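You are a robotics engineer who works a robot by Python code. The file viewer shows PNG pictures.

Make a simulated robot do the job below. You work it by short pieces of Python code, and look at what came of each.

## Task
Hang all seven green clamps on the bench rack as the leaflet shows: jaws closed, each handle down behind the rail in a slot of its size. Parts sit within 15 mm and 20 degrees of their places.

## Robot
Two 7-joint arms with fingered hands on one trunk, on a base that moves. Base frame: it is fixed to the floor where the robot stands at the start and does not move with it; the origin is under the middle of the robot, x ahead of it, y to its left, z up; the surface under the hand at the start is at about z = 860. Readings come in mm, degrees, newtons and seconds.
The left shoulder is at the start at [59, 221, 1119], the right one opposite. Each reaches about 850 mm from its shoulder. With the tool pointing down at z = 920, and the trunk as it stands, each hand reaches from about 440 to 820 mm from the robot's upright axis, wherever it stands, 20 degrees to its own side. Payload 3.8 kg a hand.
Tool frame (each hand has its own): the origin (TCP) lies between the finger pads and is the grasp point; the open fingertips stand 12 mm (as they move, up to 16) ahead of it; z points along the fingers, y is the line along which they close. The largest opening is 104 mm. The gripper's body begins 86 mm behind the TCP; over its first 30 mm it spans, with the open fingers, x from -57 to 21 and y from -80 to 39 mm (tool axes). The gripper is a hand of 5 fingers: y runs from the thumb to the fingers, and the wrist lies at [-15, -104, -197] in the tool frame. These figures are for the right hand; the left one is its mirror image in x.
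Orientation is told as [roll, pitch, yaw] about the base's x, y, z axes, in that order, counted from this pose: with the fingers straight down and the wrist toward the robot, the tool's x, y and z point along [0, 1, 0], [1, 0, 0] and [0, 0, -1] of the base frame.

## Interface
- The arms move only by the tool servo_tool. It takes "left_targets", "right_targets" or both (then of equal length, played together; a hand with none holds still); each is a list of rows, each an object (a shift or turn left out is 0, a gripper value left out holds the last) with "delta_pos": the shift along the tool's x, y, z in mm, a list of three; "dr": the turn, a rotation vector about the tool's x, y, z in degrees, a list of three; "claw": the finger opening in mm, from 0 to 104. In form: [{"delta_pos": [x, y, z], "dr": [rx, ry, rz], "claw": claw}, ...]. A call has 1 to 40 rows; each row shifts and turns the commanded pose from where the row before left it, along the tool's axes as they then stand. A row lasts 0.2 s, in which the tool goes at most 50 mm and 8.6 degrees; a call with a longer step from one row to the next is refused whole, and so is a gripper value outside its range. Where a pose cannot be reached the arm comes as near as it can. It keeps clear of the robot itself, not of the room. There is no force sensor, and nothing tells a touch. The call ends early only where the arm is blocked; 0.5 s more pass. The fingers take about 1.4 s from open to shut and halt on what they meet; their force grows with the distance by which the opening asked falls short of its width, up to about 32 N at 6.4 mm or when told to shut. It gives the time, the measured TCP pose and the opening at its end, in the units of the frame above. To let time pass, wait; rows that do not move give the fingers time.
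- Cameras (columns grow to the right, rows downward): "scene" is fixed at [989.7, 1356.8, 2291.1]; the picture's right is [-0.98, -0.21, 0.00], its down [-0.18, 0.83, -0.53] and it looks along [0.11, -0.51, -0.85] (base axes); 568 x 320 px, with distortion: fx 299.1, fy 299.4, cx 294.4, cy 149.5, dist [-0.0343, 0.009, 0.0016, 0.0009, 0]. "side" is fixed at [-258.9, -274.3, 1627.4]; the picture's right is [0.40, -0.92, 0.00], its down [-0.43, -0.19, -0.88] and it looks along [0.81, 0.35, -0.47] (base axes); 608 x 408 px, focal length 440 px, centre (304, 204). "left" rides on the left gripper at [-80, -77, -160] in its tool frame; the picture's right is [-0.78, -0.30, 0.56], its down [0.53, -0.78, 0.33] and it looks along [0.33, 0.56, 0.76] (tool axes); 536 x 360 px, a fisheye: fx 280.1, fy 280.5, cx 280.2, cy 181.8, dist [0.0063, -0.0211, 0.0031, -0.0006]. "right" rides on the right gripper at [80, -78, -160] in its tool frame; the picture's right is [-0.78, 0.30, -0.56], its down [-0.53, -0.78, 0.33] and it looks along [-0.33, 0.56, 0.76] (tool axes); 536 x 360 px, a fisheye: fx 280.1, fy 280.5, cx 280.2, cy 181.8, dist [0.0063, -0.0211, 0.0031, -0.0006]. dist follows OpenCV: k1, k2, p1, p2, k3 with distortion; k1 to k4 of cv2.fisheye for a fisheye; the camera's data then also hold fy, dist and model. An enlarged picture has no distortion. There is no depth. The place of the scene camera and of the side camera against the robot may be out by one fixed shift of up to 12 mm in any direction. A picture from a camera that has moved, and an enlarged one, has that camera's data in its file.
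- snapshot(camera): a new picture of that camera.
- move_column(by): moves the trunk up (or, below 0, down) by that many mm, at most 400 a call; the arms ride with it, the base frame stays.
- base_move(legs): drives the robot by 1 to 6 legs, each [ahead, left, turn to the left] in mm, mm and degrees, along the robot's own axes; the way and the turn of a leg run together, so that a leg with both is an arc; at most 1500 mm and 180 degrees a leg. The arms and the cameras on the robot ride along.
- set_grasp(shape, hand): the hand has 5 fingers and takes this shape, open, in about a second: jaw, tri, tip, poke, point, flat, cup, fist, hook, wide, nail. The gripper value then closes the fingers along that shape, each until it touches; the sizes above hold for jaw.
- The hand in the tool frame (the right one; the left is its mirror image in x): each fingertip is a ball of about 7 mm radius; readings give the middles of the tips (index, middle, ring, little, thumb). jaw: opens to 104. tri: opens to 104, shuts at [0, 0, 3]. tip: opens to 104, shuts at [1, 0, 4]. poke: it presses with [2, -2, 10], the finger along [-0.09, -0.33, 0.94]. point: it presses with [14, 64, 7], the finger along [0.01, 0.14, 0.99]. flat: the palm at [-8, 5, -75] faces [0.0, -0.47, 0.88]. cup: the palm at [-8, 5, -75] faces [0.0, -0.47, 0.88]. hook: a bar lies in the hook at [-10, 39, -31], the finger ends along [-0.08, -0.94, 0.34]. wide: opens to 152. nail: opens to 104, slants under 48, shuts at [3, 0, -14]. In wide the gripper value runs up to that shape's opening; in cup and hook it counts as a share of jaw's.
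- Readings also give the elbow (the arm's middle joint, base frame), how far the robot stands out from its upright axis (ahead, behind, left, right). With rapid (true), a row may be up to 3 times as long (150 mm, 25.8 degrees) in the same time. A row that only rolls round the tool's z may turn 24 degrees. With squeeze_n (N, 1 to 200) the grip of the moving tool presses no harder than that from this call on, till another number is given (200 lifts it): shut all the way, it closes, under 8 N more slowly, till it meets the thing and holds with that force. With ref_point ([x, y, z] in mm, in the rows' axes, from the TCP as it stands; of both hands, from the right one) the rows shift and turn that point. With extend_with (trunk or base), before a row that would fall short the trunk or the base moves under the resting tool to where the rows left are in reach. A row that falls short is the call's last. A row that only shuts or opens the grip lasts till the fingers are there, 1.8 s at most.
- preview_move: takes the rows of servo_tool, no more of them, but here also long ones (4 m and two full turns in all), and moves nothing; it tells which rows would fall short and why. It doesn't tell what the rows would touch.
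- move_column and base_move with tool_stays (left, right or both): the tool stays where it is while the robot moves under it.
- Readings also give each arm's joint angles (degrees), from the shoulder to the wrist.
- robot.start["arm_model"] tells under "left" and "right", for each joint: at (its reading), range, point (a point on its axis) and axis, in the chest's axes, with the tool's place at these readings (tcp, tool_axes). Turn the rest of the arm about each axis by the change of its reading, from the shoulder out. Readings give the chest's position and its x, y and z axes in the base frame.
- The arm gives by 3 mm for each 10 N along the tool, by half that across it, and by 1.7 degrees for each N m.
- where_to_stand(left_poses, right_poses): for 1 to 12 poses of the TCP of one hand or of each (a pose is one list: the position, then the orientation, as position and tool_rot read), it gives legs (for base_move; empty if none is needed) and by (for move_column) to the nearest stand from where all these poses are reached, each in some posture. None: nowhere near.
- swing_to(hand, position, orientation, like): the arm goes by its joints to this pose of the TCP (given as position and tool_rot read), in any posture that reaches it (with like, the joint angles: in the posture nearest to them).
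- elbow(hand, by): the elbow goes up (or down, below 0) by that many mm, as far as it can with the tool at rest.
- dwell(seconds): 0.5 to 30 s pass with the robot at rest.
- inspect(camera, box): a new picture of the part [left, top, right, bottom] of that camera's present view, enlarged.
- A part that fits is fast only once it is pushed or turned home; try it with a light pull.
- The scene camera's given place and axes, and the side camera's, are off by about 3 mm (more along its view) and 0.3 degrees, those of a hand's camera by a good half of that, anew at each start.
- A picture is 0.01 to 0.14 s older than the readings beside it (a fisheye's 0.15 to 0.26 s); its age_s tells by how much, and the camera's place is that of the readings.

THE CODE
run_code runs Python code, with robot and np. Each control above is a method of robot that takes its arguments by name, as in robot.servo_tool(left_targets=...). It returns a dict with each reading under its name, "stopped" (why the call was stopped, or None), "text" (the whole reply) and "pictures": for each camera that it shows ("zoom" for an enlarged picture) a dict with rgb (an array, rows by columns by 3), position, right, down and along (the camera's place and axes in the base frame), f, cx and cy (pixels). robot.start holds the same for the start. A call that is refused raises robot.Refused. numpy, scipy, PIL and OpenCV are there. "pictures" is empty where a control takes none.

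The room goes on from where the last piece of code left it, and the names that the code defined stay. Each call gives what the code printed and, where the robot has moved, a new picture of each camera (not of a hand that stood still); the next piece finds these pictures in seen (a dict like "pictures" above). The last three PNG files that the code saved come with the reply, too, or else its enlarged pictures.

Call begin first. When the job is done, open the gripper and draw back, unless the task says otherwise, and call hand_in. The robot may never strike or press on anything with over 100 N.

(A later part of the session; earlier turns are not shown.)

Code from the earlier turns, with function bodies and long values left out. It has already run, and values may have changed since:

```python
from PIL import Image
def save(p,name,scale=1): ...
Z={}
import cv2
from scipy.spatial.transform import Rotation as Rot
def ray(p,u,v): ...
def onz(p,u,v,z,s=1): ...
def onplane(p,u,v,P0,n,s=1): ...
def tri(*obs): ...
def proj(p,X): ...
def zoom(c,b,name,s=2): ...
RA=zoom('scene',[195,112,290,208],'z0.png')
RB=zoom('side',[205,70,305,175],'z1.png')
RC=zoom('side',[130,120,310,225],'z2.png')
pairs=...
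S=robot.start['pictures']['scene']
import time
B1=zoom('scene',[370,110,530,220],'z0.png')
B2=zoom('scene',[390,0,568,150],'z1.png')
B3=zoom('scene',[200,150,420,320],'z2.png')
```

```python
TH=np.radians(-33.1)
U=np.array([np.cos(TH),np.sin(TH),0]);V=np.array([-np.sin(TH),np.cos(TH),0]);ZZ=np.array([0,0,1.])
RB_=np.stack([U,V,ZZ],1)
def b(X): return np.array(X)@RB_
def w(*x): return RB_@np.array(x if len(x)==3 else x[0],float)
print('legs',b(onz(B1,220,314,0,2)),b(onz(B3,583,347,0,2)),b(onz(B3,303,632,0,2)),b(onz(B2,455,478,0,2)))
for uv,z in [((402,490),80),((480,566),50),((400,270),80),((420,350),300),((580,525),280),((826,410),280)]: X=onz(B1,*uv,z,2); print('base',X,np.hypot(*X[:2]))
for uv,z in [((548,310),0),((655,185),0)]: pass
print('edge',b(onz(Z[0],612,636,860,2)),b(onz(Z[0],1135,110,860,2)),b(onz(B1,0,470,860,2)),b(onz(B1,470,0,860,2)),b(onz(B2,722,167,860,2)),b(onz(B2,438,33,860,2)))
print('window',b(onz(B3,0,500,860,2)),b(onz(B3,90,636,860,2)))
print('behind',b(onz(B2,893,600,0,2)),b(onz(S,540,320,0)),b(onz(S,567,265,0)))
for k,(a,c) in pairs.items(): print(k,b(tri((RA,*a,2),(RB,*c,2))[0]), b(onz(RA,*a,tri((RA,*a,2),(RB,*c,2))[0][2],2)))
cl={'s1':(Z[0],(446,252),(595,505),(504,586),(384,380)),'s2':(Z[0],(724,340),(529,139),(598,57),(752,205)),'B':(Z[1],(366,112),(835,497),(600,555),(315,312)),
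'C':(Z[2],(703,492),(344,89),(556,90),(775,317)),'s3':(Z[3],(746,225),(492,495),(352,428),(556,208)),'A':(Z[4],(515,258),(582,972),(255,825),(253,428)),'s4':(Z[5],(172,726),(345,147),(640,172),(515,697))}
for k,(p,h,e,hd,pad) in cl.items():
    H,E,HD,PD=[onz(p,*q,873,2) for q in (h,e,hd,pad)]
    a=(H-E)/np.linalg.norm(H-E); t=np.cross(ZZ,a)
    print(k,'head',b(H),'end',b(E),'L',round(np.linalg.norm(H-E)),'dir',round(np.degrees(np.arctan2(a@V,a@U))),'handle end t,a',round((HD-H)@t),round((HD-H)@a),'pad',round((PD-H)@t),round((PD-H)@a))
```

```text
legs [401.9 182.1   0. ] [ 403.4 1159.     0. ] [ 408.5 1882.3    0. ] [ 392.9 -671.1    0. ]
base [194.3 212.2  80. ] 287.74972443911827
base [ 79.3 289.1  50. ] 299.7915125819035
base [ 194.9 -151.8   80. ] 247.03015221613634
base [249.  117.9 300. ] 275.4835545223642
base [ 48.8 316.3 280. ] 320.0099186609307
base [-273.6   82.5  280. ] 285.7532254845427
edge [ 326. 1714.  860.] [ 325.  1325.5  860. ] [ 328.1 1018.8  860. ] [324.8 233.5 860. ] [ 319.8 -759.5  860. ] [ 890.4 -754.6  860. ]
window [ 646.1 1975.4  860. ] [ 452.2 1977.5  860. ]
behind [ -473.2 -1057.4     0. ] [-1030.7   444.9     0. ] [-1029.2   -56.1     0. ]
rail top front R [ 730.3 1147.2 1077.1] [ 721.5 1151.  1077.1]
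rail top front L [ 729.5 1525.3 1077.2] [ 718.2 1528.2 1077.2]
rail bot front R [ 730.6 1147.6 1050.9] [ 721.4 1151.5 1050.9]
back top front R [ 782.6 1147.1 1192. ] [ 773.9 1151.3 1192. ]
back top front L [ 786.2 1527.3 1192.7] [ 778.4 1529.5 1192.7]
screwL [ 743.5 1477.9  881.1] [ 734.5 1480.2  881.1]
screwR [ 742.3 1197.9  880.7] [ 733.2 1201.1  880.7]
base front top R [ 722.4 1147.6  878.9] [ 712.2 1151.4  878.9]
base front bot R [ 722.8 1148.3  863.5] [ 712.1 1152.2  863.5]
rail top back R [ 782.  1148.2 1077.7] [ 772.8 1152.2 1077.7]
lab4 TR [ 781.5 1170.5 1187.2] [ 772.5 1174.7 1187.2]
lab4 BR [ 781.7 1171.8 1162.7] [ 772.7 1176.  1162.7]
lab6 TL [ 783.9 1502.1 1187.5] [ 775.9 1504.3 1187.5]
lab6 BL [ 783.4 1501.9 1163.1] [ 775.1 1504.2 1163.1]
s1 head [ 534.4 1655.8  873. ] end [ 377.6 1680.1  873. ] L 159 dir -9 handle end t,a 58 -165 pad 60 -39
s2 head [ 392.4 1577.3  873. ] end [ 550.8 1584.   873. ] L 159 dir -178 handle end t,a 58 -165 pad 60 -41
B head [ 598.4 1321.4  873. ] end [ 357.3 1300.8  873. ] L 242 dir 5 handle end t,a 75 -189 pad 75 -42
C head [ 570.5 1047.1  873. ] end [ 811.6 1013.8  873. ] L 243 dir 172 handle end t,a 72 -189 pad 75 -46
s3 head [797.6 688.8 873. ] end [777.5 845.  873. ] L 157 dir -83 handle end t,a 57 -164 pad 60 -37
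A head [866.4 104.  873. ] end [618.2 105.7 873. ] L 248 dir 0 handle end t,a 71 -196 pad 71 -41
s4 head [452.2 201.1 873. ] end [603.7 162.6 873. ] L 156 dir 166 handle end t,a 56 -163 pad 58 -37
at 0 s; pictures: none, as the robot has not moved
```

```python
from scipy.optimize import least_squares
AM=robot.start['arm_model']
R0=np.array([[0,1,0],[1,0,0],[0,0,-1.]]).T
def rpy2R(r): return Rot.from_euler('xyz',r,degrees=True).as_matrix()@R0
def R2rpy(R): return Rot.from_matrix(R@R0.T).as_euler('xyz',degrees=True)
def rotm(ax,deg):
    ax=np.array(ax,float); ax=ax/np.linalg.norm(ax); a=np.radians(deg); K=np.array([[0,-ax[2],ax[1]],[ax[2],0,-ax[0]],[-ax[1],ax[0],0]])
    return np.eye(3)+np.sin(a)*K+(1-np.cos(a))*K@K
def orth(R):
    u_,_,vt=np.linalg.svd(R); return u_@vt
def fk(h,q,full=False):
    m=AM[h]; R=np.eye(3); p=np.zeros(3); pts=[];axs=[]
    for i in range(7):
        c=np.array(m['point'][i]); ax=np.array(m['axis'][i]); pts.append(R@c+p); axs.append(R@ax)
        Ri=rotm(ax,q[i]-m['at'][i]); p=p+R@(c-Ri@c); R=R@Ri
    P=R@np.array(m['tcp'])+p; Rt=R@np.array(m['tool_axes']).T
    return (P,Rt,np.array(pts),np.array(axs)) if full else (P,Rt)
def jac(h,q):
    P,Rt,pts,axs=fk(h,q,True); return P,Rt,np.vstack([np.cross(axs,P-pts).T,200*axs.T])
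def ik(h,P,R,q0,it=60,cen=0.15):
    rg=np.array(AM[h]['range']); q=np.array(q0,float); mid=rg.mean(1); hw=(rg[:,1]-rg[:,0])/2
    for k in range(it):
        p,Rt,J=jac(h,q); e=np.r_[P-p,200*Rot.from_matrix(orth(R@Rt.T)).as_rotvec()]
        Ji=J.T@np.linalg.inv(J@J.T+100*np.eye(6)); dq=np.degrees(Ji@e)
        if cen and k<it-10:
            x=(q-mid)/hw; g=-x**7*hw; dq+=cen*(np.eye(7)-np.linalg.pinv(J)@J)@g
        m=np.abs(dq).max()
        if m>20: dq*=20/m
        q=np.clip(q+dq,rg[:,0],rg[:,1])
        if not cen and np.linalg.norm(e)<0.3: break
    p,Rt=fk(h,q); e=np.r_[P-p,200*Rot.from_matrix(orth(R@Rt.T)).as_rotvec()]
    return q,np.linalg.norm(e),np.minimum(q-rg[:,0],rg[:,1]-q).min()
st=robot.start
CH0=np.array(st['chest position']); CA0=np.array(st['chest axes']).T
for h in ('left','right'):
    p,R=fk(h,st[h+'_joint angles']); print(CH0+CA0@p,R2rpy(orth(CA0@R)))
rng=np.random.default_rng(0)
def best(h,P,R,up=0,n=4):
    # P,R in robot frame
    Pc=CA0.T@(np.array(P,float)-CH0-[0,0,up]); Rc=CA0.T@R; rg=np.array(AM[h]['range']); out=[]
    seeds=[[40,40,0,90,0,-40,0],[40,40,0,90,0,40,0],[40,40,0,90,100,0,0],[40,40,0,90,-100,0,0]]
    for s in seeds[:n]:
        q,e,m=ik(h,Pc,Rc,s,it=40)
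        if e<3: out.append((m,q))
    return sorted(out,key=lambda x:-x[0])
t0=time.time()
for h in ('right','left'):
  for yaw in range(-180,180,30):
    o=best(h,[520,-100 if h=='right' else 100,873],rpy2R([0,0,yaw]),up=150)
    print(h,yaw,[(round(m),q.round()) for m,q in o[:1]])
print(time.time()-t0)
```

```text
[ 563.1  -38.  1098.1] [-0.   0.1  0. ]
[ 420.1 -423.2 1118.4] [ 0. -0.  0.]
right -180 [(12, array([ 83.,   3., -99.,  31., -73., 103.,  28.]))]
right -150 [(10, array([  86.,    1., -107.,   36.,  -80.,  105.,    7.]))]
right -120 [(13, array([  89.,    4., -112.,   54.,  -91.,  102.,   -9.]))]
right -90 [(3, array([  35.,  -20.,  -15.,   72.,  -48., -111.,   99.]))]
right -60 [(12, array([  25.,  -11.,  -23.,   88.,  -41., -100.,   75.]))]
right -30 [(22, array([ 20.,  -1., -26., 100., -27., -88.,  52.]))]
right 0 [(33, array([ 19.,  10., -25., 106.,  -3., -77.,  27.]))]
right 30 [(40, array([ 38.,  38., -48., 104.,  35., -59.,  18.]))]
right 60 [(50, array([ 52.,  43., -61.,  94.,  70., -51., -22.]))]
right 90 [(55, array([ 65.,  39., -72.,  79., -82.,  60., 117.]))]
right 120 [(36, array([ 72.,  28., -77.,  62., -74.,  79.,  85.]))]
right 150 [(21, array([ 80.,  15., -88.,  43., -70.,  94.,  56.]))]
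left -180 [(12, array([ 83.,   3., -99.,  30., -73., 103.,  28.]))]
left -150 [(21, array([ 80.,  15., -88.,  43., -70.,  94.,  56.]))]
left -120 [(36, array([ 72.,  28., -77.,  62., -74.,  79.,  85.]))]
left -90 [(55, array([ 65.,  39., -72.,  79., -82.,  60., 117.]))]
left -60 [(50, array([ 52.,  43., -61.,  94.,  70., -51., -22.]))]
left -30 [(40, array([ 38.,  38., -48., 104.,  35., -59.,  18.]))]
left 0 [(33, array([ 19.,  10., -25., 106.,  -3., -77.,  27.]))]
left 30 [(22, array([ 20.,  -1., -26., 100., -27., -88.,  52.]))]
left 60 [(12, array([  26.,  -11.,  -24.,   88.,  -41., -100.,   75.]))]
left 90 [(3, array([  35.,  -20.,  -15.,   72.,  -48., -111.,   99.]))]
left 120 [(13, array([  89.,    4., -112.,   54.,  -91.,  102.,   -9.]))]
left 150 [(10, array([  86.,    0., -107.,   36.,  -80.,  105.,    7.]))]
2.356647491455078
at 0 s; pictures: none, as the robot has not moved
```

```python
ST=dict(robot.start)
def upd(r):
    global ST
    for k,v in r.items():
        if k not in('pictures',): ST[k]=v
    if r.get('stopped'): print('STOPPED:',r['stopped'])
    return r
# all my poses are in the bench frame (u,v,z)
def pose(h): return b(ST[h+'_position']), RB_.T@rpy2R(ST[h+'_tool_rot'])
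def rob():
    x,y,hd=ST['robot x, y, heading']; p=b([x,y,0]); return np.array([p[0],p[1],hd-np.degrees(TH)])
def show(*hs):
    print('t',ST['t'],'robot',rob(),'chest',b(ST['chest position']),'travel',ST.get('trunk travel left (down, up)'),'out',ST.get('stands out'))
    for h in hs or ('left','right'):
        P,R=pose(h); print(h,P,'rpy',R2rpy(R),'gap',ST[h+'_finger_gap'],'q',np.round(ST[h+'_joint angles']),'elbow',b(ST[h+'_elbow']).round())
def mkrows(P,R,wps,step=25,rstep=6,ease=True):
    rows=[]
    for P1,R1 in wps:
        P1=np.array(P1,float); R1=R if R1 is None else R1
        rv=Rot.from_matrix(orth(R.T@R1)).as_rotvec(); d=np.linalg.norm(P1-P); an=np.degrees(np.linalg.norm(rv))
        n=max(1,int(np.ceil(max(d/step,an/rstep))))
        wts=np.ones(n)
        if ease and n>=3: wts=np.r_[0.4,np.ones(n-1),0.6,0.3][:]
        s=np.cumsum(wts)/wts.sum(); Pp,Rp=P,R
        for x in s:
            Pn=P+(P1-P)*x; Rn=R@Rot.from_rotvec(rv*x).as_matrix()
            rows.append({'delta_pos':[float(a) for a in Rp.T@(Pn-Pp)],'dr':[float(a) for a in np.degrees(Rot.from_matrix(Rp.T@Rn).as_rotvec())]})
            Pp,Rp=Pn,Rn
        P,R=P1,R1
    return rows
def play(h,rows,**kw):
    for i in range(0,len(rows),40):
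        r=upd(robot.servo_tool(**{h+'_targets':rows[i:i+40]},**kw))
        if r.get('stopped'): print(r['text'][-600:]); return False
    return True
def go(h,P1,R1=None,step=25,rstep=6,claw=None,**kw):
    P,R=pose(h); rows=mkrows(P,R,[(P1,R1)],step,rstep)
    if claw is not None: rows[0]['claw']=claw
    ok=play(h,rows,**kw); Pn,Rn=pose(h)
    e=np.linalg.norm(Pn-np.array(P1))
    if e>6: print('  off by',Pn-np.array(P1))
    return ok and e<12
def rel(h,d,**kw): return go(h,pose(h)[0]+np.array(d,float),None,**kw)
def prev(h,wps,step=45,rstep=8):
    P,R=pose(h); rows=mkrows(P,R,wps,step,rstep,ease=False)
    r=robot.preview_move(**{h+'_targets':rows}); return r['text']
def claw(h,c,n=1,**kw):
    return play(h,[{'claw':c}]+[{'delta_pos':[0,0,0]}]*(n-1),**kw)
def drive(u,v,hd=None,turn_first=False):
    c=rob(); legs=[]; h0=c[2]
    dh=0 if hd is None else (hd-h0+180)%360-180
    if turn_first and abs(dh)>0.3: legs.append([0,0,float(dh)]); h0+=dh
    d=rotm([0,0,1],-h0)@np.array([u-c[0],v-c[1],0]); n=int(np.ceil(np.linalg.norm(d)/1450))
    if np.linalg.norm(d)>2: legs+= [[float(d[0]/n),float(d[1]/n),0]]*n
    if not turn_first and abs(dh)>0.3: legs.append([0,0,float(dh)])
    if legs: return upd(robot.base_move(legs=legs))
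def Ry(yaw,pitch=0,roll=0): return rpy2R([roll,pitch,yaw])
r=upd(robot.move_column(by=150)); show()
r=drive(-120,0,0); print(r['text']); show()
```

```text
t 2.4 robot [ 2.4 -0.5 33.4] chest [ -15.7  -11.3 1279.4] travel [-350.0, 106.0] out [640.0, 387.0, 333.0, 563.0]
left [ 494.6  275.9 1246.1] rpy [ 0.   0.2 33.1] gap 103.6 q [  75.  -10.  -32.   74.   12. -110.   36.] elbow [ 164.  295. 1219.]
right [ 583.9 -124.9 1267.8] rpy [ 0.1  0.4 33.1] gap 103.7 q [  42.   68.    6.  108.   71. -106.   15.] elbow [ 361. -351. 1212.]
t: 5.5
left_position: [349.4, -275.2, 1248.9]
left_tool_rot: [-0.1, 0.1, -33.2]
left_finger_gap: 103.6
left_shape: jaw
left_fingertips: [[-6.3, 58.0, 2.8], [10.3, 58.6, 3.9], [28.6, 59.7, 1.1], [43.0, 56.8, -18.8], [-0.3, -58.8, 1.6]]
left_joint angles: [75.4, -9.8, -31.8, 74.3, 12.1, -110.1, 35.5]
left_elbow: [236.5, 32.6, 1218.4]
right_position: [18.0, -517.8, 1268.8]
right_tool_rot: [0.0, 0.1, -33.2]
right_finger_gap: 103.8
right_shape: jaw
right_fingertips: [[5.9, 58.0, 2.7], [-10.4, 58.5, 4.6], [-28.1, 58.7, 0.0], [-42.9, 57.5, -18.4], [-0.2, -58.7, 2.6]]
right_joint angles: [41.7, 67.5, 6.9, 108.1, 71.0, -105.8, 14.7]
right_elbow: [-276.5, -407.3, 1211.7]
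trunk travel left (down, up): [-349.0, 108.0]
robot x, y, heading: [-100.9, 65.6, -33.2]
stands out: [639.0, 376.0, 334.0, 563.0]
chest position: [-118.0, 79.5, 1278.3]
chest axes: [[0.8361, -0.5476, -0.0326], [0.5478, 0.8366, -0.0002], [0.0274, -0.0177, 0.9995]]
t 5.5 robot [-120.4   -0.1   -0.1] chest [-142.3    2.2 1278.3] travel [-349.0, 108.0] out [639.0, 376.0, 334.0, 563.0]
left [ 443.   -39.7 1248.9] rpy [-0.1  0.1 -0.1] gap 103.6 q [  75.  -10.  -32.   74.   12. -110.   36.] elbow [ 180.  156. 1218.]
right [ 297.9 -423.9 1268.8] rpy [ 0.   0.1 -0.1] gap 103.8 q [  42.   68.    7.  108.   71. -106.   15.] elbow [  -9. -492. 1212.]
at 6 s; pictures: scene, right, left, side
```

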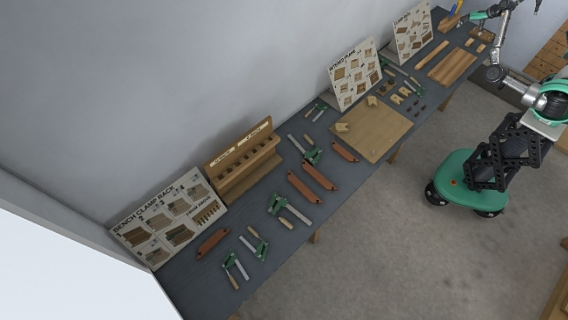

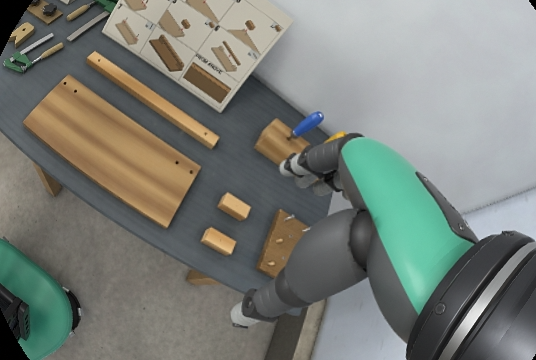

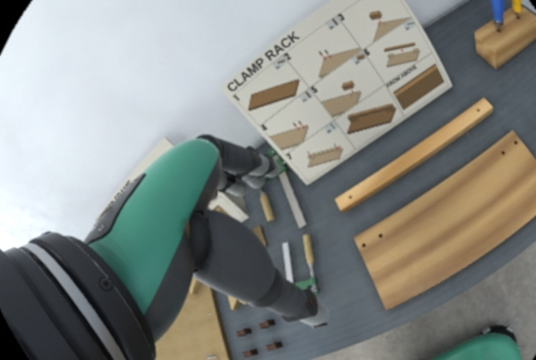

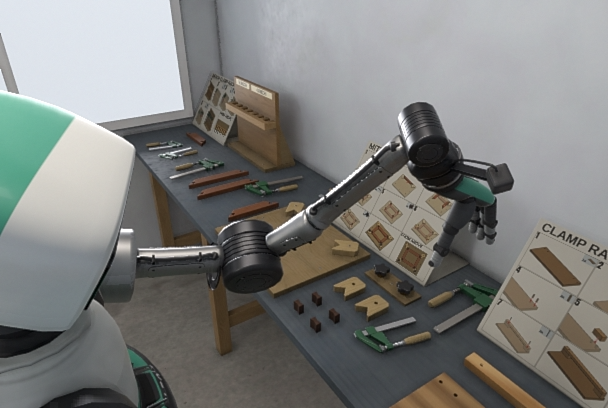

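```python
def Ryz(y,z):
    y=np.array(y,float);z=np.array(z,float);z/=np.linalg.norm(z);y=y-z*(y@z);y/=np.linalg.norm(y); return np.stack([np.cross(y,z),y,z],1)
CHr=np.array([-22.,2,1278]); CAr=rotm([0,1,0],-1.9)
print(CAr)
def tochest(P,R,base,dz=0):
    Rb=rotm([0,0,1],base[2]); Pr=Rb.T@(np.array(P,float)-[base[0],base[1],0]); 
    return CAr.T@(Pr-CHr-[0,0,dz]), CAr.T@Rb.T@R
SEEDS=[[40,40,0,90,0,-40,0],[40,40,0,90,0,40,0],[40,40,0,90,100,0,0],[40,40,0,90,-100,0,0],[40,40,0,90,0,-40,120],[40,40,0,90,0,40,-120]]
def best(h,P,R,base,dz=0):
    Pc,Rc=tochest(P,R,base,dz); out=[]
    for s in SEEDS:
        q,e,m=ik(h,Pc,Rc,s,it=40)
        if e<3 and not any(np.abs(q-o[1]).max()<40 for o in out): out.append((m,q))
    return sorted(out,key=lambda x:-x[0])
def fm(o,n=2): return [(round(m),q.round().astype(int).tolist()) for m,q in o[:n]]
RL=Ryz([0,1,0],[1,0,0]); RR=Ryz([0,-1,0],[1,0,0])
for dv in (-200,0,200):
  for hd in (0,30):
    for z in (1055,1190):
        print('left',dv,hd,z,fm(best('left',[690,dv,z],RL,(0,0,hd))))
```

```text
[[ 1.  0. -0.]
 [ 0.  1.  0.]
 [ 0.  0.  1.]]
left -200 0 1055 []
left -200 0 1190 []
left -200 30 1055 []
left -200 30 1190 []
left 0 0 1055 []
left 0 0 1190 [(11, [92, -12, -121, 50, 26, -93, -159]), (8, [96, -15, -131, 50, -143, 91, 25])]
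left 0 30 1055 []
left 0 30 1190 []
left 200 0 1055 [(23, [76, 20, -115, 68, -1, -88, -149]), (17, [25, -6, -15, 68, 97, 54, -7])]
left 200 0 1190 [(20, [100, 23, -125, 83, 17, -90, -152]), (17, [31, -6, -15, 83, 112, 59, -32])]
left 200 30 1055 []
left 200 30 1190 [(0, [86, -23, -116, 36, 12, -65, -162])]
at 6 s; pictures: none, as the robot has not moved
```

```python
for dv in (200,300,400,500):
  for hd in (-15,0,20):
    print('left',dv,hd,[fm(best('left',[690,dv,z],RL,(0,0,hd)),2) for z in (1055,)])
# handover search: clamp frame columns (t,n,a)
def Rclamp(yaw,tilt,roll=0):
    # upright clamp with t along yaw; tilt about t (90 = lying flat, n up); roll about n
    return rotm([0,0,1],yaw)@rotm([1,0,0],tilt)@rotm([0,1,0],roll)
T_,N_,A_=np.eye(3)
G1={'R y=-t':('right',Ryz(-T_,-N_)),'R y=+t':('right',Ryz(T_,-N_)),'R y=+a':('right',Ryz(A_,-N_)),'R y=-a':('right',Ryz(-A_,-N_)),
    'L y=-t':('left',Ryz(-T_,-N_)),'L y=+t':('left',Ryz(T_,-N_)),'L y=+a':('left',Ryz(A_,-N_)),'L y=-a':('left',Ryz(-A_,-N_))}
G2={'left':Ryz(N_,T_),'right':Ryz(-N_,T_)}
t0=time.time()
for tilt in (0,45,90):
  for yaw in range(-150,181,30):
    Rc=Rclamp(yaw,tilt); P=np.array([480,0,1180.])
    m2={h:(lambda o: round(o[0][0]) if o else -99)(best(h,P,Rc@G2[h],(0,0,0))) for h in G2}
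    s=f'tilt {tilt} yaw {yaw} placer {m2} '
    for k,(h,G) in G1.items():
        oth='left' if h=='right' else 'right'
        if m2[oth]>8:
            o=best(h,P,Rc@G,(0,0,0)); s+=f' [{k}: {round(o[0][0]) if o else -99}]'
    print(s)
print(time.time()-t0)
```

```text
left 200 -15 [[(21, [14, -2, 2, 86, 96, 51, -14]), (18, [72, 44, -108, 86, -6, -97, -150])]]
left 200 0 [[(23, [76, 20, -115, 68, -1, -88, -149]), (17, [25, -6, -15, 68, 97, 54, -7])]]
left 200 20 [[(9, [66, -14, -105, 30, -14, -67, -155]), (3, [47, -20, -38, 30, 100, 54, 12])]]
left 300 -15 [[(19, [61, 59, -95, 90, -16, -87, -153]), (19, [12, -4, 19, 90, 99, 34, -21])]]
left 300 0 [[(24, [75, 34, -113, 73, -8, -81, -148]), (18, [22, -5, 1, 73, 95, 38, -12])]]
left 300 20 [[(21, [71, 0, -110, 40, -11, -63, -151]), (10, [42, -13, -22, 40, 91, 41, 7])]]
left 400 -15 [[(44, [5, 22, 12, 88, 120, 41, -14]), (9, [27, -14, 52, 88, -61, -6, 120])]]
left 400 0 [[(25, [72, 45, -107, 72, -15, -70, -147]), (12, [28, -11, 28, 72, 84, 15, -17])]]
left 400 20 [[(25, [70, 8, -105, 37, -18, -52, -147]), (12, [45, -11, -2, 36, 72, 28, 13])]]
left 500 -15 [[(39, [4, 31, 17, 79, 125, 32, -9]), (27, [22, 4, 49, 79, -33, -8, 107])]]
left 500 0 [[(44, [26, 21, 1, 63, 113, 27, -6]), (28, [67, 51, -99, 63, -23, -56, -144])]]
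left 500 20 [[]]
tilt 0 yaw -150 placer {'left': 16, 'right': -99}  [R y=-t: 32] [R y=+t: -99] [R y=+a: 10] [R y=-a: 23]
tilt 0 yaw -120 placer {'left': 32, 'right': -99}  [R y=-t: 16] [R y=+t: -99] [R y=+a: -99] [R y=-a: -99]
tilt 0 yaw -90 placer {'left': 27, 'right': -99}  [R y=-t: -99] [R y=+t: -99] [R y=+a: -99] [R y=-a: -99]
tilt 0 yaw -60 placer {'left': 13, 'right': -99}  [R y=-t: -99] [R y=+t: -99] [R y=+a: -99] [R y=-a: -99]
tilt 0 yaw -30 placer {'left': 19, 'right': -99}  [R y=-t: -99] [R y=+t: -99] [R y=+a: -99] [R y=-a: -99]
tilt 0 yaw 0 placer {'left': 10, 'right': 10}  [R y=-t: -99] [R y=+t: -99] [R y=+a: -99] [R y=-a: -99] [L y=-t: 16] [L y=+t: 27] [L y=+a: 50] [L y=-a: 42]
tilt 0 yaw 30 placer {'left': -99, 'right': 19}  [L y=-t: 49] [L y=+t: 13] [L y=+a: 40] [L y=-a: 22]
tilt 0 yaw 60 placer {'left': -99, 'right': 13}  [L y=-t: 22] [L y=+t: 19] [L y=+a: 28] [L y=-a: 14]
tilt 0 yaw 90 placer {'left': -99, 'right': 27}  [L y=-t: 11] [L y=+t: 10] [L y=+a: 31] [L y=-a: 23]
tilt 0 yaw 120 placer {'left': -99, 'right': 32}  [L y=-t: 20] [L y=+t: -99] [L y=+a: 22] [L y=-a: 18]
tilt 0 yaw 150 placer {'left': -99, 'right': 16}  [L y=-t: 12] [L y=+t: -99] [L y=+a: 4] [L y=-a: 6]
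tilt 0 yaw 180 placer {'left': -99, 'right': -99} 
tilt 45 yaw -150 placer {'left': -99, 'right': -99} 
tilt 45 yaw -120 placer {'left': 50, 'right': -99}  [R y=-t: 25] [R y=+t: -99] [R y=+a: -99] [R y=-a: 18]
tilt 45 yaw -90 placer {'left': 43, 'right': -99}  [R y=-t: 1] [R y=+t: -99] [R y=+a: -99] [R y=-a: 15]
tilt 45 yaw -60 placer {'left': 26, 'right': -99}  [R y=-t: -99] [R y=+t: -99] [R y=+a: -99] [R y=-a: 10]
tilt 45 yaw -30 placer {'left': 25, 'right': 5}  [R y=-t: -99] [R y=+t: 0] [R y=+a: -99] [R y=-a: 12]
tilt 45 yaw 0 placer {'left': 23, 'right': 19}  [R y=-t: -99] [R y=+t: 15] [R y=+a: -99] [R y=-a: 16] [L y=-t: 12] [L y=+t: 25] [L y=+a: 53] [L y=-a: 25]
tilt 45 yaw 30 placer {'left': 5, 'right': 14}  [L y=-t: 39] [L y=+t: 17] [L y=+a: 26] [L y=-a: 27]
tilt 45 yaw 60 placer {'left': -99, 'right': 12}  [L y=-t: 36] [L y=+t: 25] [L y=+a: 11] [L y=-a: 28]
tilt 45 yaw 90 placer {'left': -99, 'right': 28}  [L y=-t: 23] [L y=+t: 17] [L y=+a: 16] [L y=-a: 27]
tilt 45 yaw 120 placer {'left': -99, 'right': 39}  [L y=-t: 24] [L y=+t: 2] [L y=+a: 8] [L y=-a: 24]
tilt 45 yaw 150 placer {'left': -99, 'right': 14}  [L y=-t: 19] [L y=+t: -99] [L y=+a: -99] [L y=-a: 19]
tilt 45 yaw 180 placer {'left': -99, 'right': -99} 
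tilt 90 yaw -150 placer {'left': -99, 'right': -99} 
tilt 90 yaw -120 placer {'left': 10, 'right': -99}  [R y=-t: 33] [R y=+t: -99] [R y=+a: 9] [R y=-a: 24]
tilt 90 yaw -90 placer {'left': 50, 'right': -99}  [R y=-t: 31] [R y=+t: -99] [R y=+a: -99] [R y=-a: 33]
tilt 90 yaw -60 placer {'left': 40, 'right': 7}  [R y=-t: 26] [R y=+t: 16] [R y=+a: -99] [R y=-a: 36]
tilt 90 yaw -30 placer {'left': 28, 'right': 18}  [R y=-t: 9] [R y=+t: 24] [R y=+a: -99] [R y=-a: 33] [L y=-t: -99] [L y=+t: 37] [L y=+a: 26] [L y=-a: 16]
tilt 90 yaw 0 placer {'left': 31, 'right': 22}  [R y=-t: -99] [R y=+t: 33] [R y=+a: -99] [R y=-a: 31] [L y=-t: -99] [L y=+t: 33] [L y=+a: 31] [L y=-a: -99]
tilt 90 yaw 30 placer {'left': 22, 'right': 13}  [R y=-t: -99] [R y=+t: 36] [R y=+a: 16] [R y=-a: 26] [L y=-t: 9] [L y=+t: 24] [L y=+a: 33] [L y=-a: -99]
tilt 90 yaw 60 placer {'left': 4, 'right': 22}  [L y=-t: 26] [L y=+t: 16] [L y=+a: 37] [L y=-a: -99]
tilt 90 yaw 90 placer {'left': -99, 'right': 42}  [L y=-t: 31] [L y=+t: -99] [L y=+a: 33] [L y=-a: -99]
tilt 90 yaw 120 placer {'left': -99, 'right': 23}  [L y=-t: 33] [L y=+t: -99] [L y=+a: 24] [L y=-a: 9]
tilt 90 yaw 150 placer {'left': -99, 'right': -99} 
tilt 90 yaw 180 placer {'left': -99, 'right': -99} 
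30.242435932159424
at 6 s; pictures: none, as the robot has not moved
```

```python
c=rob()
print(prev('left',[([c[0]+470,c[1]+200,1180],Ry(-30,-15))]))
go('left',[c[0]+470,c[1]+200,1180],Ry(-30,-15),step=40,rstep=8)
print(prev('right',[([c[0]+470,c[1]-200,1180],Ry(30,-15))]))
go('right',[c[0]+470,c[1]-200,1180],Ry(30,-15),step=40,rstep=8)
show()
drive(-60,1300,0); show()
```

```text
every row is in reach
left fingertips at the last pose, as now bent (base frame): [[422.0, -75.0, 1192.0], [437.0, -68.0, 1192.0], [453.0, -60.0, 1196.0], [462.0, -47.0, 1213.0], [376.0, 29.0, 1163.0]]
every row is in reach
right fingertips at the last pose, as now bent (base frame): [[241.0, -355.0, 1192.0], [241.0, -372.0, 1191.0], [239.0, -389.0, 1195.0], [231.0, -404.0, 1213.0], [127.0, -355.0, 1162.0]]
t 10.0 robot [-120.4   -0.1   -0.1] chest [-142.7    1.9 1278.2] travel [-349.0, 108.0] out [547.0, 376.0, 493.0, 534.0]
left [ 349.1  203.3 1179.9] rpy [  0.5 -15.  -29.8] gap 103.6 q [ 33.  42.  -4. 125.  59. -87.   7.] elbow [  37.  418. 1103.]
right [ 349.9 -200.9 1178.6] rpy [ -0.3 -15.   30.2] gap 103.8 q [ 35.  54. -11. 125.  65. -77.  12.] elbow [  21. -452. 1145.]
t 17.9 robot [ -58.9 1295.6   -0.1] chest [ -79.7 1295.4 1277.7] travel [-349.0, 108.0] out [547.0, 376.0, 493.0, 534.0]
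left [ 410.5 1496.5 1181.6] rpy [  0.5 -15.  -29.8] gap 103.6 q [ 33.  42.  -4. 125.  59. -87.   7.] elbow [  98. 1708. 1104.]
right [ 410.5 1094.3 1179.9] rpy [ -0.2 -14.9  30. ] gap 103.8 q [ 36.  54. -11. 125.  66. -78.  12.] elbow [  81.  839. 1145.]
at 18 s; pictures: scene, right, left, side
```

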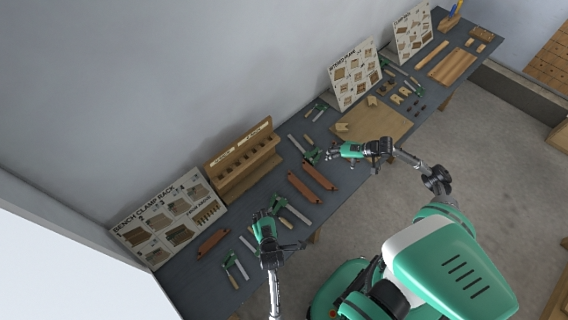

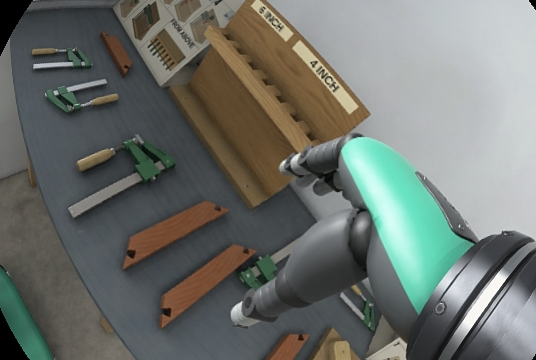

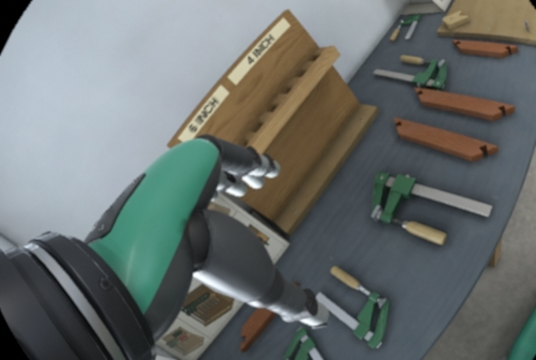

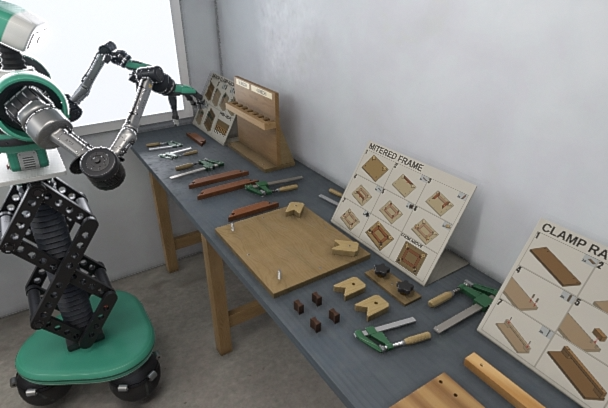

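```python
def tob(p):
    q=dict(p)
    for k in('position','right','down','along'): q[k]=b(p[k])
    q['along']=q['along']/np.linalg.norm(q['along'])
    return q
def snap(c): return tob(robot.snapshot(camera=c)['pictures'][c])
def look(c,P,rad,name=None,s=2):
    p=snap(c); P=np.array(P,float); d=P-p['position']; D=np.linalg.norm(d); uv=proj(p,P)[0]; r=p['f']*rad/D
    H,W=p['rgb'].shape[:2]
    box=[max(0,uv[0]-r),max(0,uv[1]-r),min(W,uv[0]+r),min(H,uv[1]+r)]
    z=tob(robot.inspect(camera=c,box=[int(round(x)) for x in box])['pictures']['zoom'])
    if name: save(z,name,s)
    return z
def rect(p,O,ex,ey,xr,yr,k=4,name=None,grid=10,lines=None):
    xs=np.arange(xr[0],xr[1],1/k); ys=np.arange(yr[1],yr[0],-1/k); X,Y=np.meshgrid(xs,ys)
    P=np.array(O,float)+X[...,None]*np.array(ex,float)+Y[...,None]*np.array(ey,float)
    uv=proj(p,P.reshape(-1,3)).reshape(X.shape+(2,)).astype(np.float32)
    im=cv2.remap(np.asarray(p['rgb']).astype(np.uint8),uv[...,0],uv[...,1],cv2.INTER_CUBIC)
    if grid:
        ov=im.copy()
        for x in range(int(np.ceil(xr[0]/grid))*grid,int(xr[1]),grid):
            c=int(round((x-xr[0])*k)); cv2.line(ov,(c,0),(c,im.shape[0]),(255,255,0) if x%(5*grid)==0 else (255,255,255),1)
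        for y in range(int(np.ceil(yr[0]/grid))*grid,int(yr[1]),grid):
            c=int(round((yr[1]-y)*k)); cv2.line(ov,(0,c),(im.shape[1],c),(255,255,0) if y%(5*grid)==0 else (255,255,255),1)
        im=cv2.addWeighted(ov,0.25,im,0.75,0)
        for x in range(int(np.ceil(xr[0]/grid/2))*grid*2,int(xr[1]),grid*2): cv2.putText(im,str(x),(int((x-xr[0])*k)-12,12),0,0.4,(255,60,60),1,cv2.LINE_AA)
        for y in range(int(np.ceil(yr[0]/grid/2))*grid*2,int(yr[1]),grid*2): cv2.putText(im,str(y),(0,int((yr[1]-y)*k)+4),0,0.4,(255,60,60),1,cv2.LINE_AA)
    if lines is not None:
        for L in lines: cv2.polylines(im,[np.array([[(x-xr[0])*k,(yr[1]-y)*k] for x,y in L]).round().astype(np.int32)],False,(255,0,255),1,cv2.LINE_AA)
    if name: Image.fromarray(im).save(name)
    return im
BL=look('left',[490,1340,872],140,'z0.png'); BR=look('right',[490,1340,872],130,'z1.png')
print(BL['rgb'].shape,BL['position'],BR['position'],BL['along'],BL['right'],BL['down'])
```

```text
(536, 536, 3) [ 269.7 1484.  1314.8] [ 270.1 1108.7 1313.5] [ 0.8 -0.1 -0.6] [-0.5 -0.6 -0.6] [-0.3  0.8 -0.5]
at 18 s; pictures: z0.png, z1.png
```

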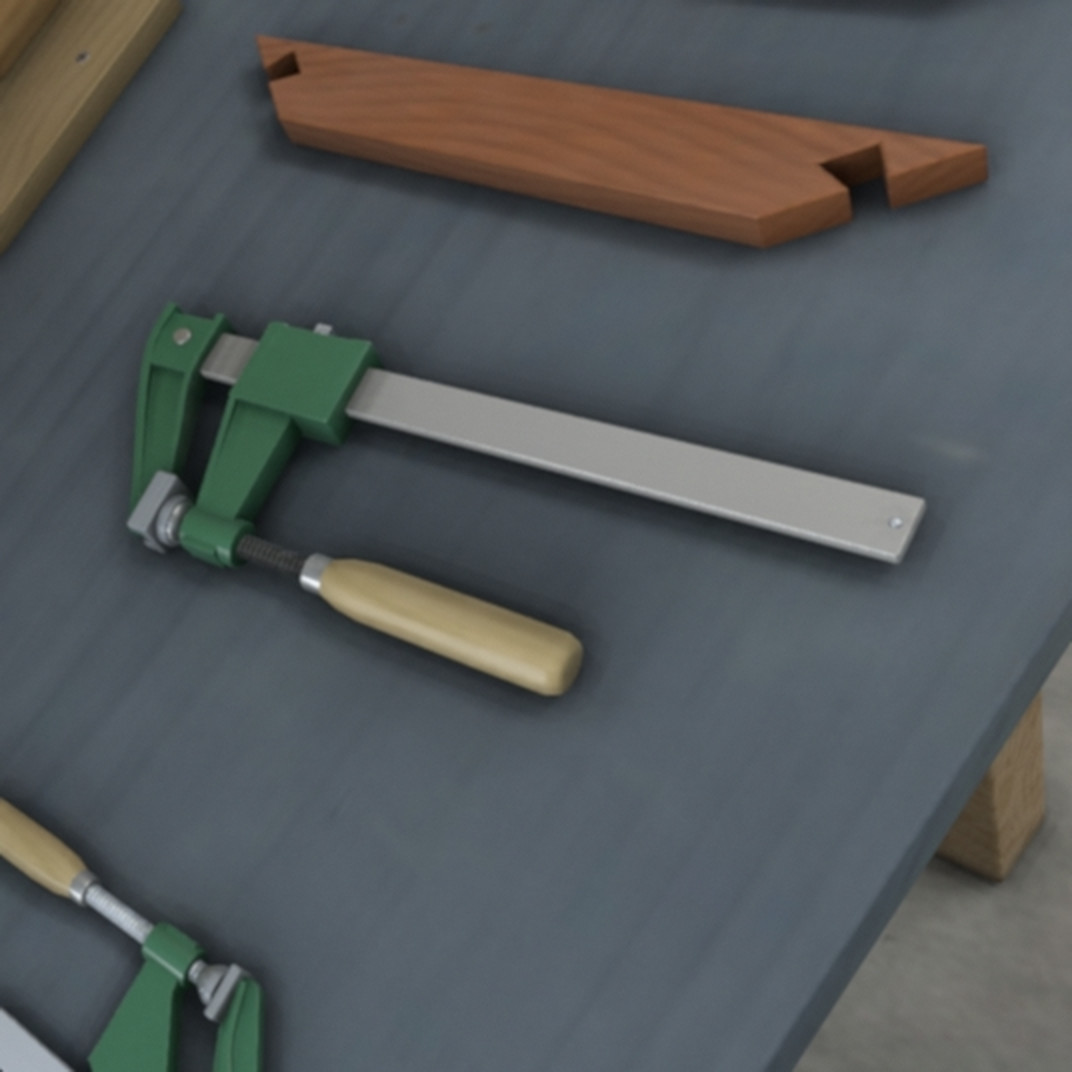

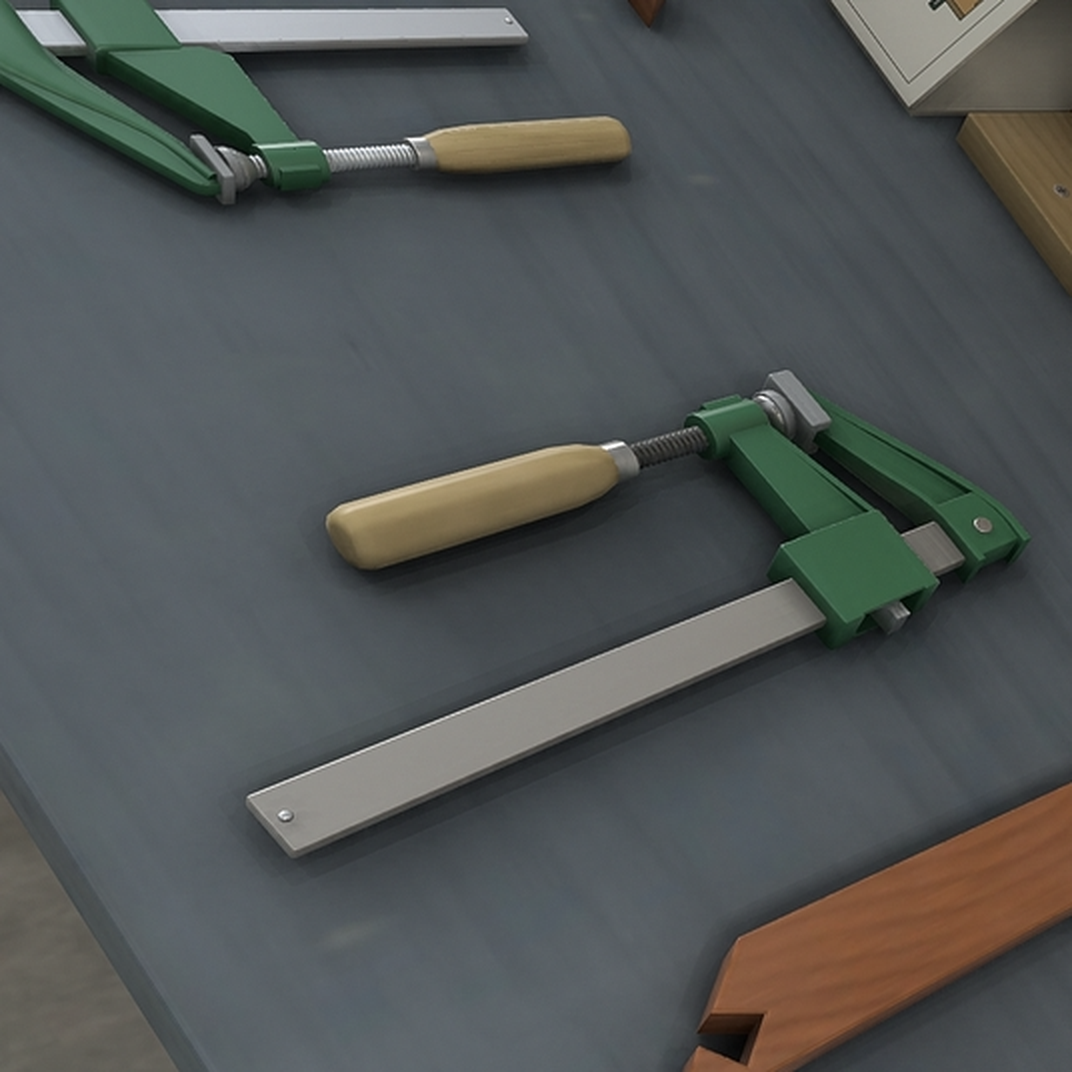

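```python
for k,a,c in [('pin',(896,522),(286,816)),('rivet',(182,336),(983,525)),('bar end outer top',(925,498),(292,851)),('bar end inner top',(899,557),(247,797)),
 ('block top outer low',(371,341),(839,622)),('block top inner low',(327,423),(781,544)),('block top inner up',(234,394),(875,509)),('screw rack',(82,57),None),('stain',(950,448),(348,935)),('wood tip top',(258,37),None)]:
    if c: print(k,*tri((BL,*a,2),(BR,*c,2)))
RL_=look('left',[750,1340,1050],260,'z0.png'); RR_=look('right',[750,1340,1050],260,'z1.png')
SB=tob(Z[1]); print(onz(SB,828,491,875,2),onz(SB,384,131,881,2))
```

```text
pin [ 375.4 1294.3  873.1] [1.3, 1.3]
rivet [ 600.8 1316.5  876.4] [1.2, 1.2]
bar end outer top [ 372.9 1284.8  872.9] [1.5, 1.5]
bar end inner top [ 371.1 1303.1  871.8] [1.1, 1.1]
block top outer low [ 527.4 1294.9  880.9] [2.3, 2.3]
block top inner low [ 525.8 1329.5  878.9] [0.7, 0.7]
block top inner up [ 563.1 1332.7  880.1] [0.8, 0.8]
stain [ 376.5 1262.4  860.7] [2.2, 2.2]
[ 360.4 1301.6  875. ] [ 584.5 1323.8  881. ]
at 18 s; pictures: z0.png, z1.png
```

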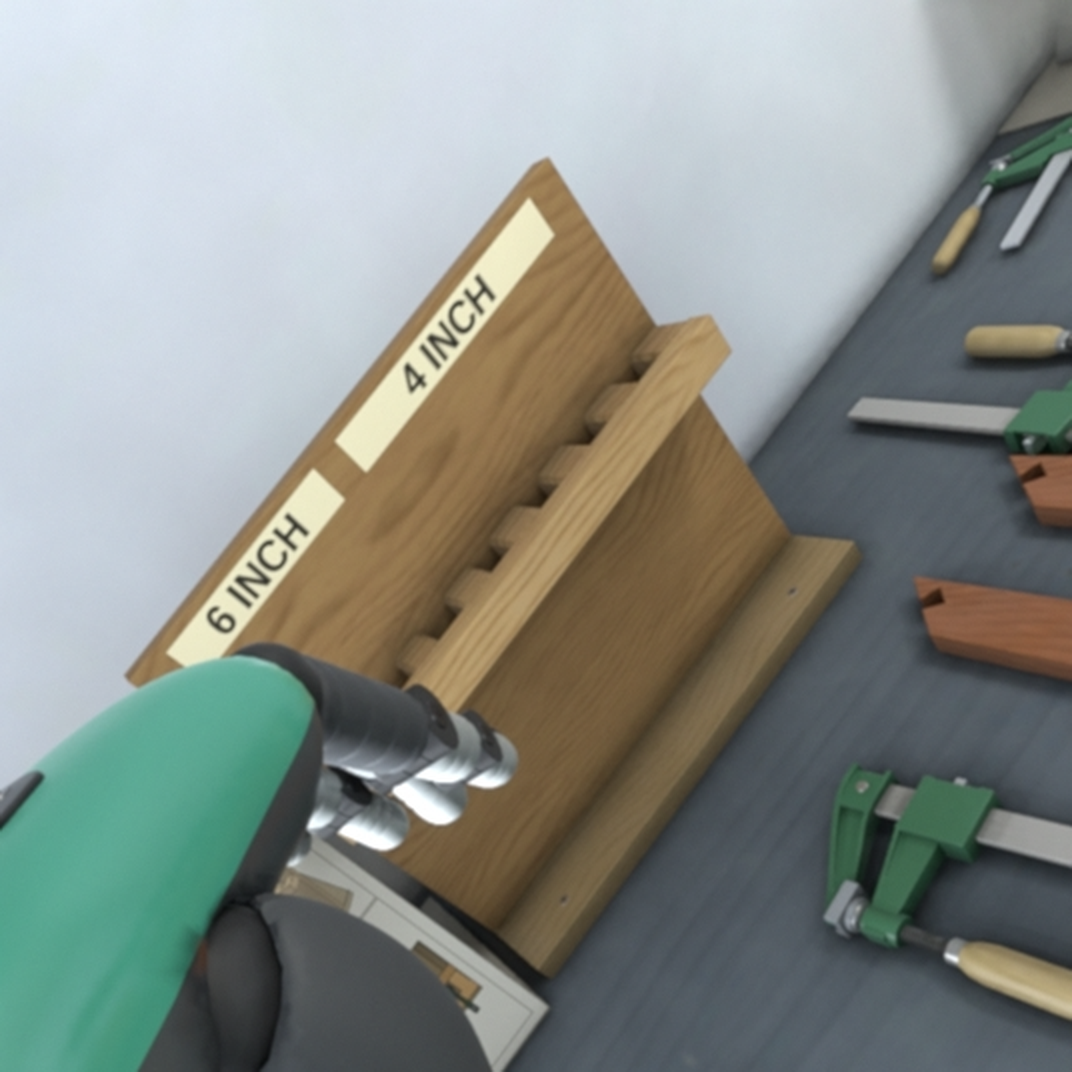

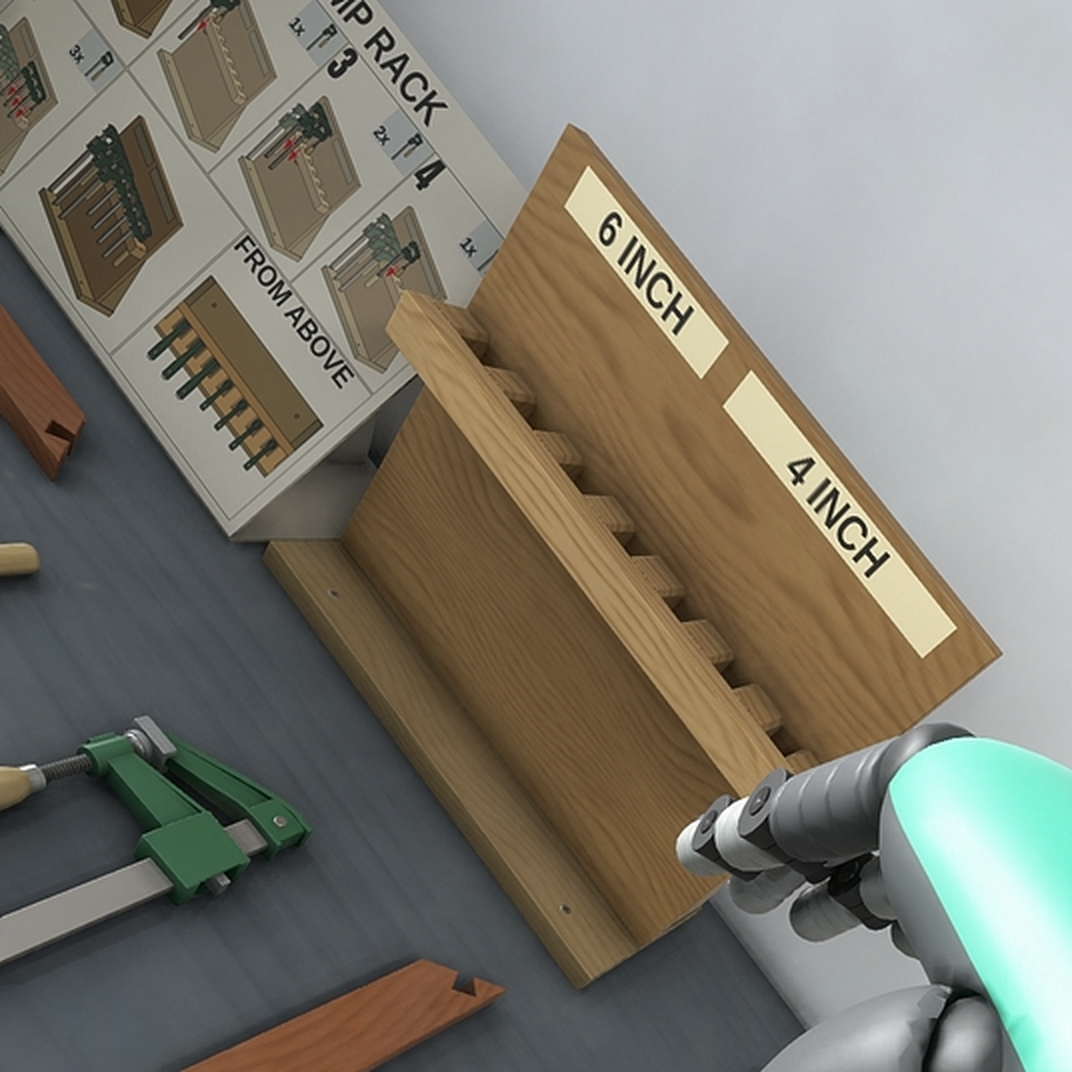

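```python
for k,a,c in [('lab4 TR',(531,197),(957,629)),('lab4 BR',(555,235),(923,658)),('lab4 TL',(335,442),(751,371)),('lab4 BL',(366,472),(723,406)),('lab6 TR',(314,469),(728,343)),('lab6 BR',(345,499),(701,377)),('lab6 TL',(166,653),(587,166)),
  ('screwL',(563,899),(333,594)),('screwR',(792,591),(566,909)),('base bot L',(553,978),(262,556)),('base bot R',(862,555),(582,991))]:
    print(k,*tri((RL_,*a,2),(RR_,*c,2)))
RAb=tob(RA)
rect(RAb,[0,0,1077],[0,-1,0],[1,0,0],(-1545,-1135),(700,800),k=3.5,name='z0.png')
def cframe(p,pin,head,z):
    E=onz(p,*pin,z,2);H=onz(p,*head,z,2);a=(H-E)/np.linalg.norm(H-E);return H,np.cross(ZZ,a),a
H,t,a=cframe(tob(Z[1]),(828,491),(366,112),873)
rect(tob(Z[1]),H,-t,a,(-100,40),(-255,15),k=4,name='z1.png')
H,t,a=cframe(tob(Z[0]),(595,505),(446,252),871)
rect(tob(Z[0]),H,-t,a,(-90,30),(-180,15),k=5,name='z2.png');
```

```text
lab4 TR [ 790.2 1168.4 1182.5] [0.7, 0.7]
lab4 BR [ 791.1 1168.6 1158.7] [0.4, 0.4]
lab4 TL [ 791.9 1349.6 1181.9] [0.7, 0.7]
lab4 BL [ 790.6 1349.3 1158.8] [0.6, 0.6]
lab6 TR [ 790.2 1369.3 1182.1] [0.7, 0.7]
lab6 BR [ 789.1 1369.4 1159.4] [0.3, 0.3]
lab6 TL [ 790.7 1499.6 1182. ] [0.8, 0.8]
screwL [ 750.7 1473.8  876.7] [1.6, 1.6]
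screwR [ 750.6 1193.6  877. ] [1.6, 1.6]
base bot L [ 728.4 1521.9  862.3] [0.2, 0.2]
base bot R [ 733.5 1141.6  859.1] [1.1, 1.1]
at 18 s; pictures: z0.png, z1.png, z2.png
```

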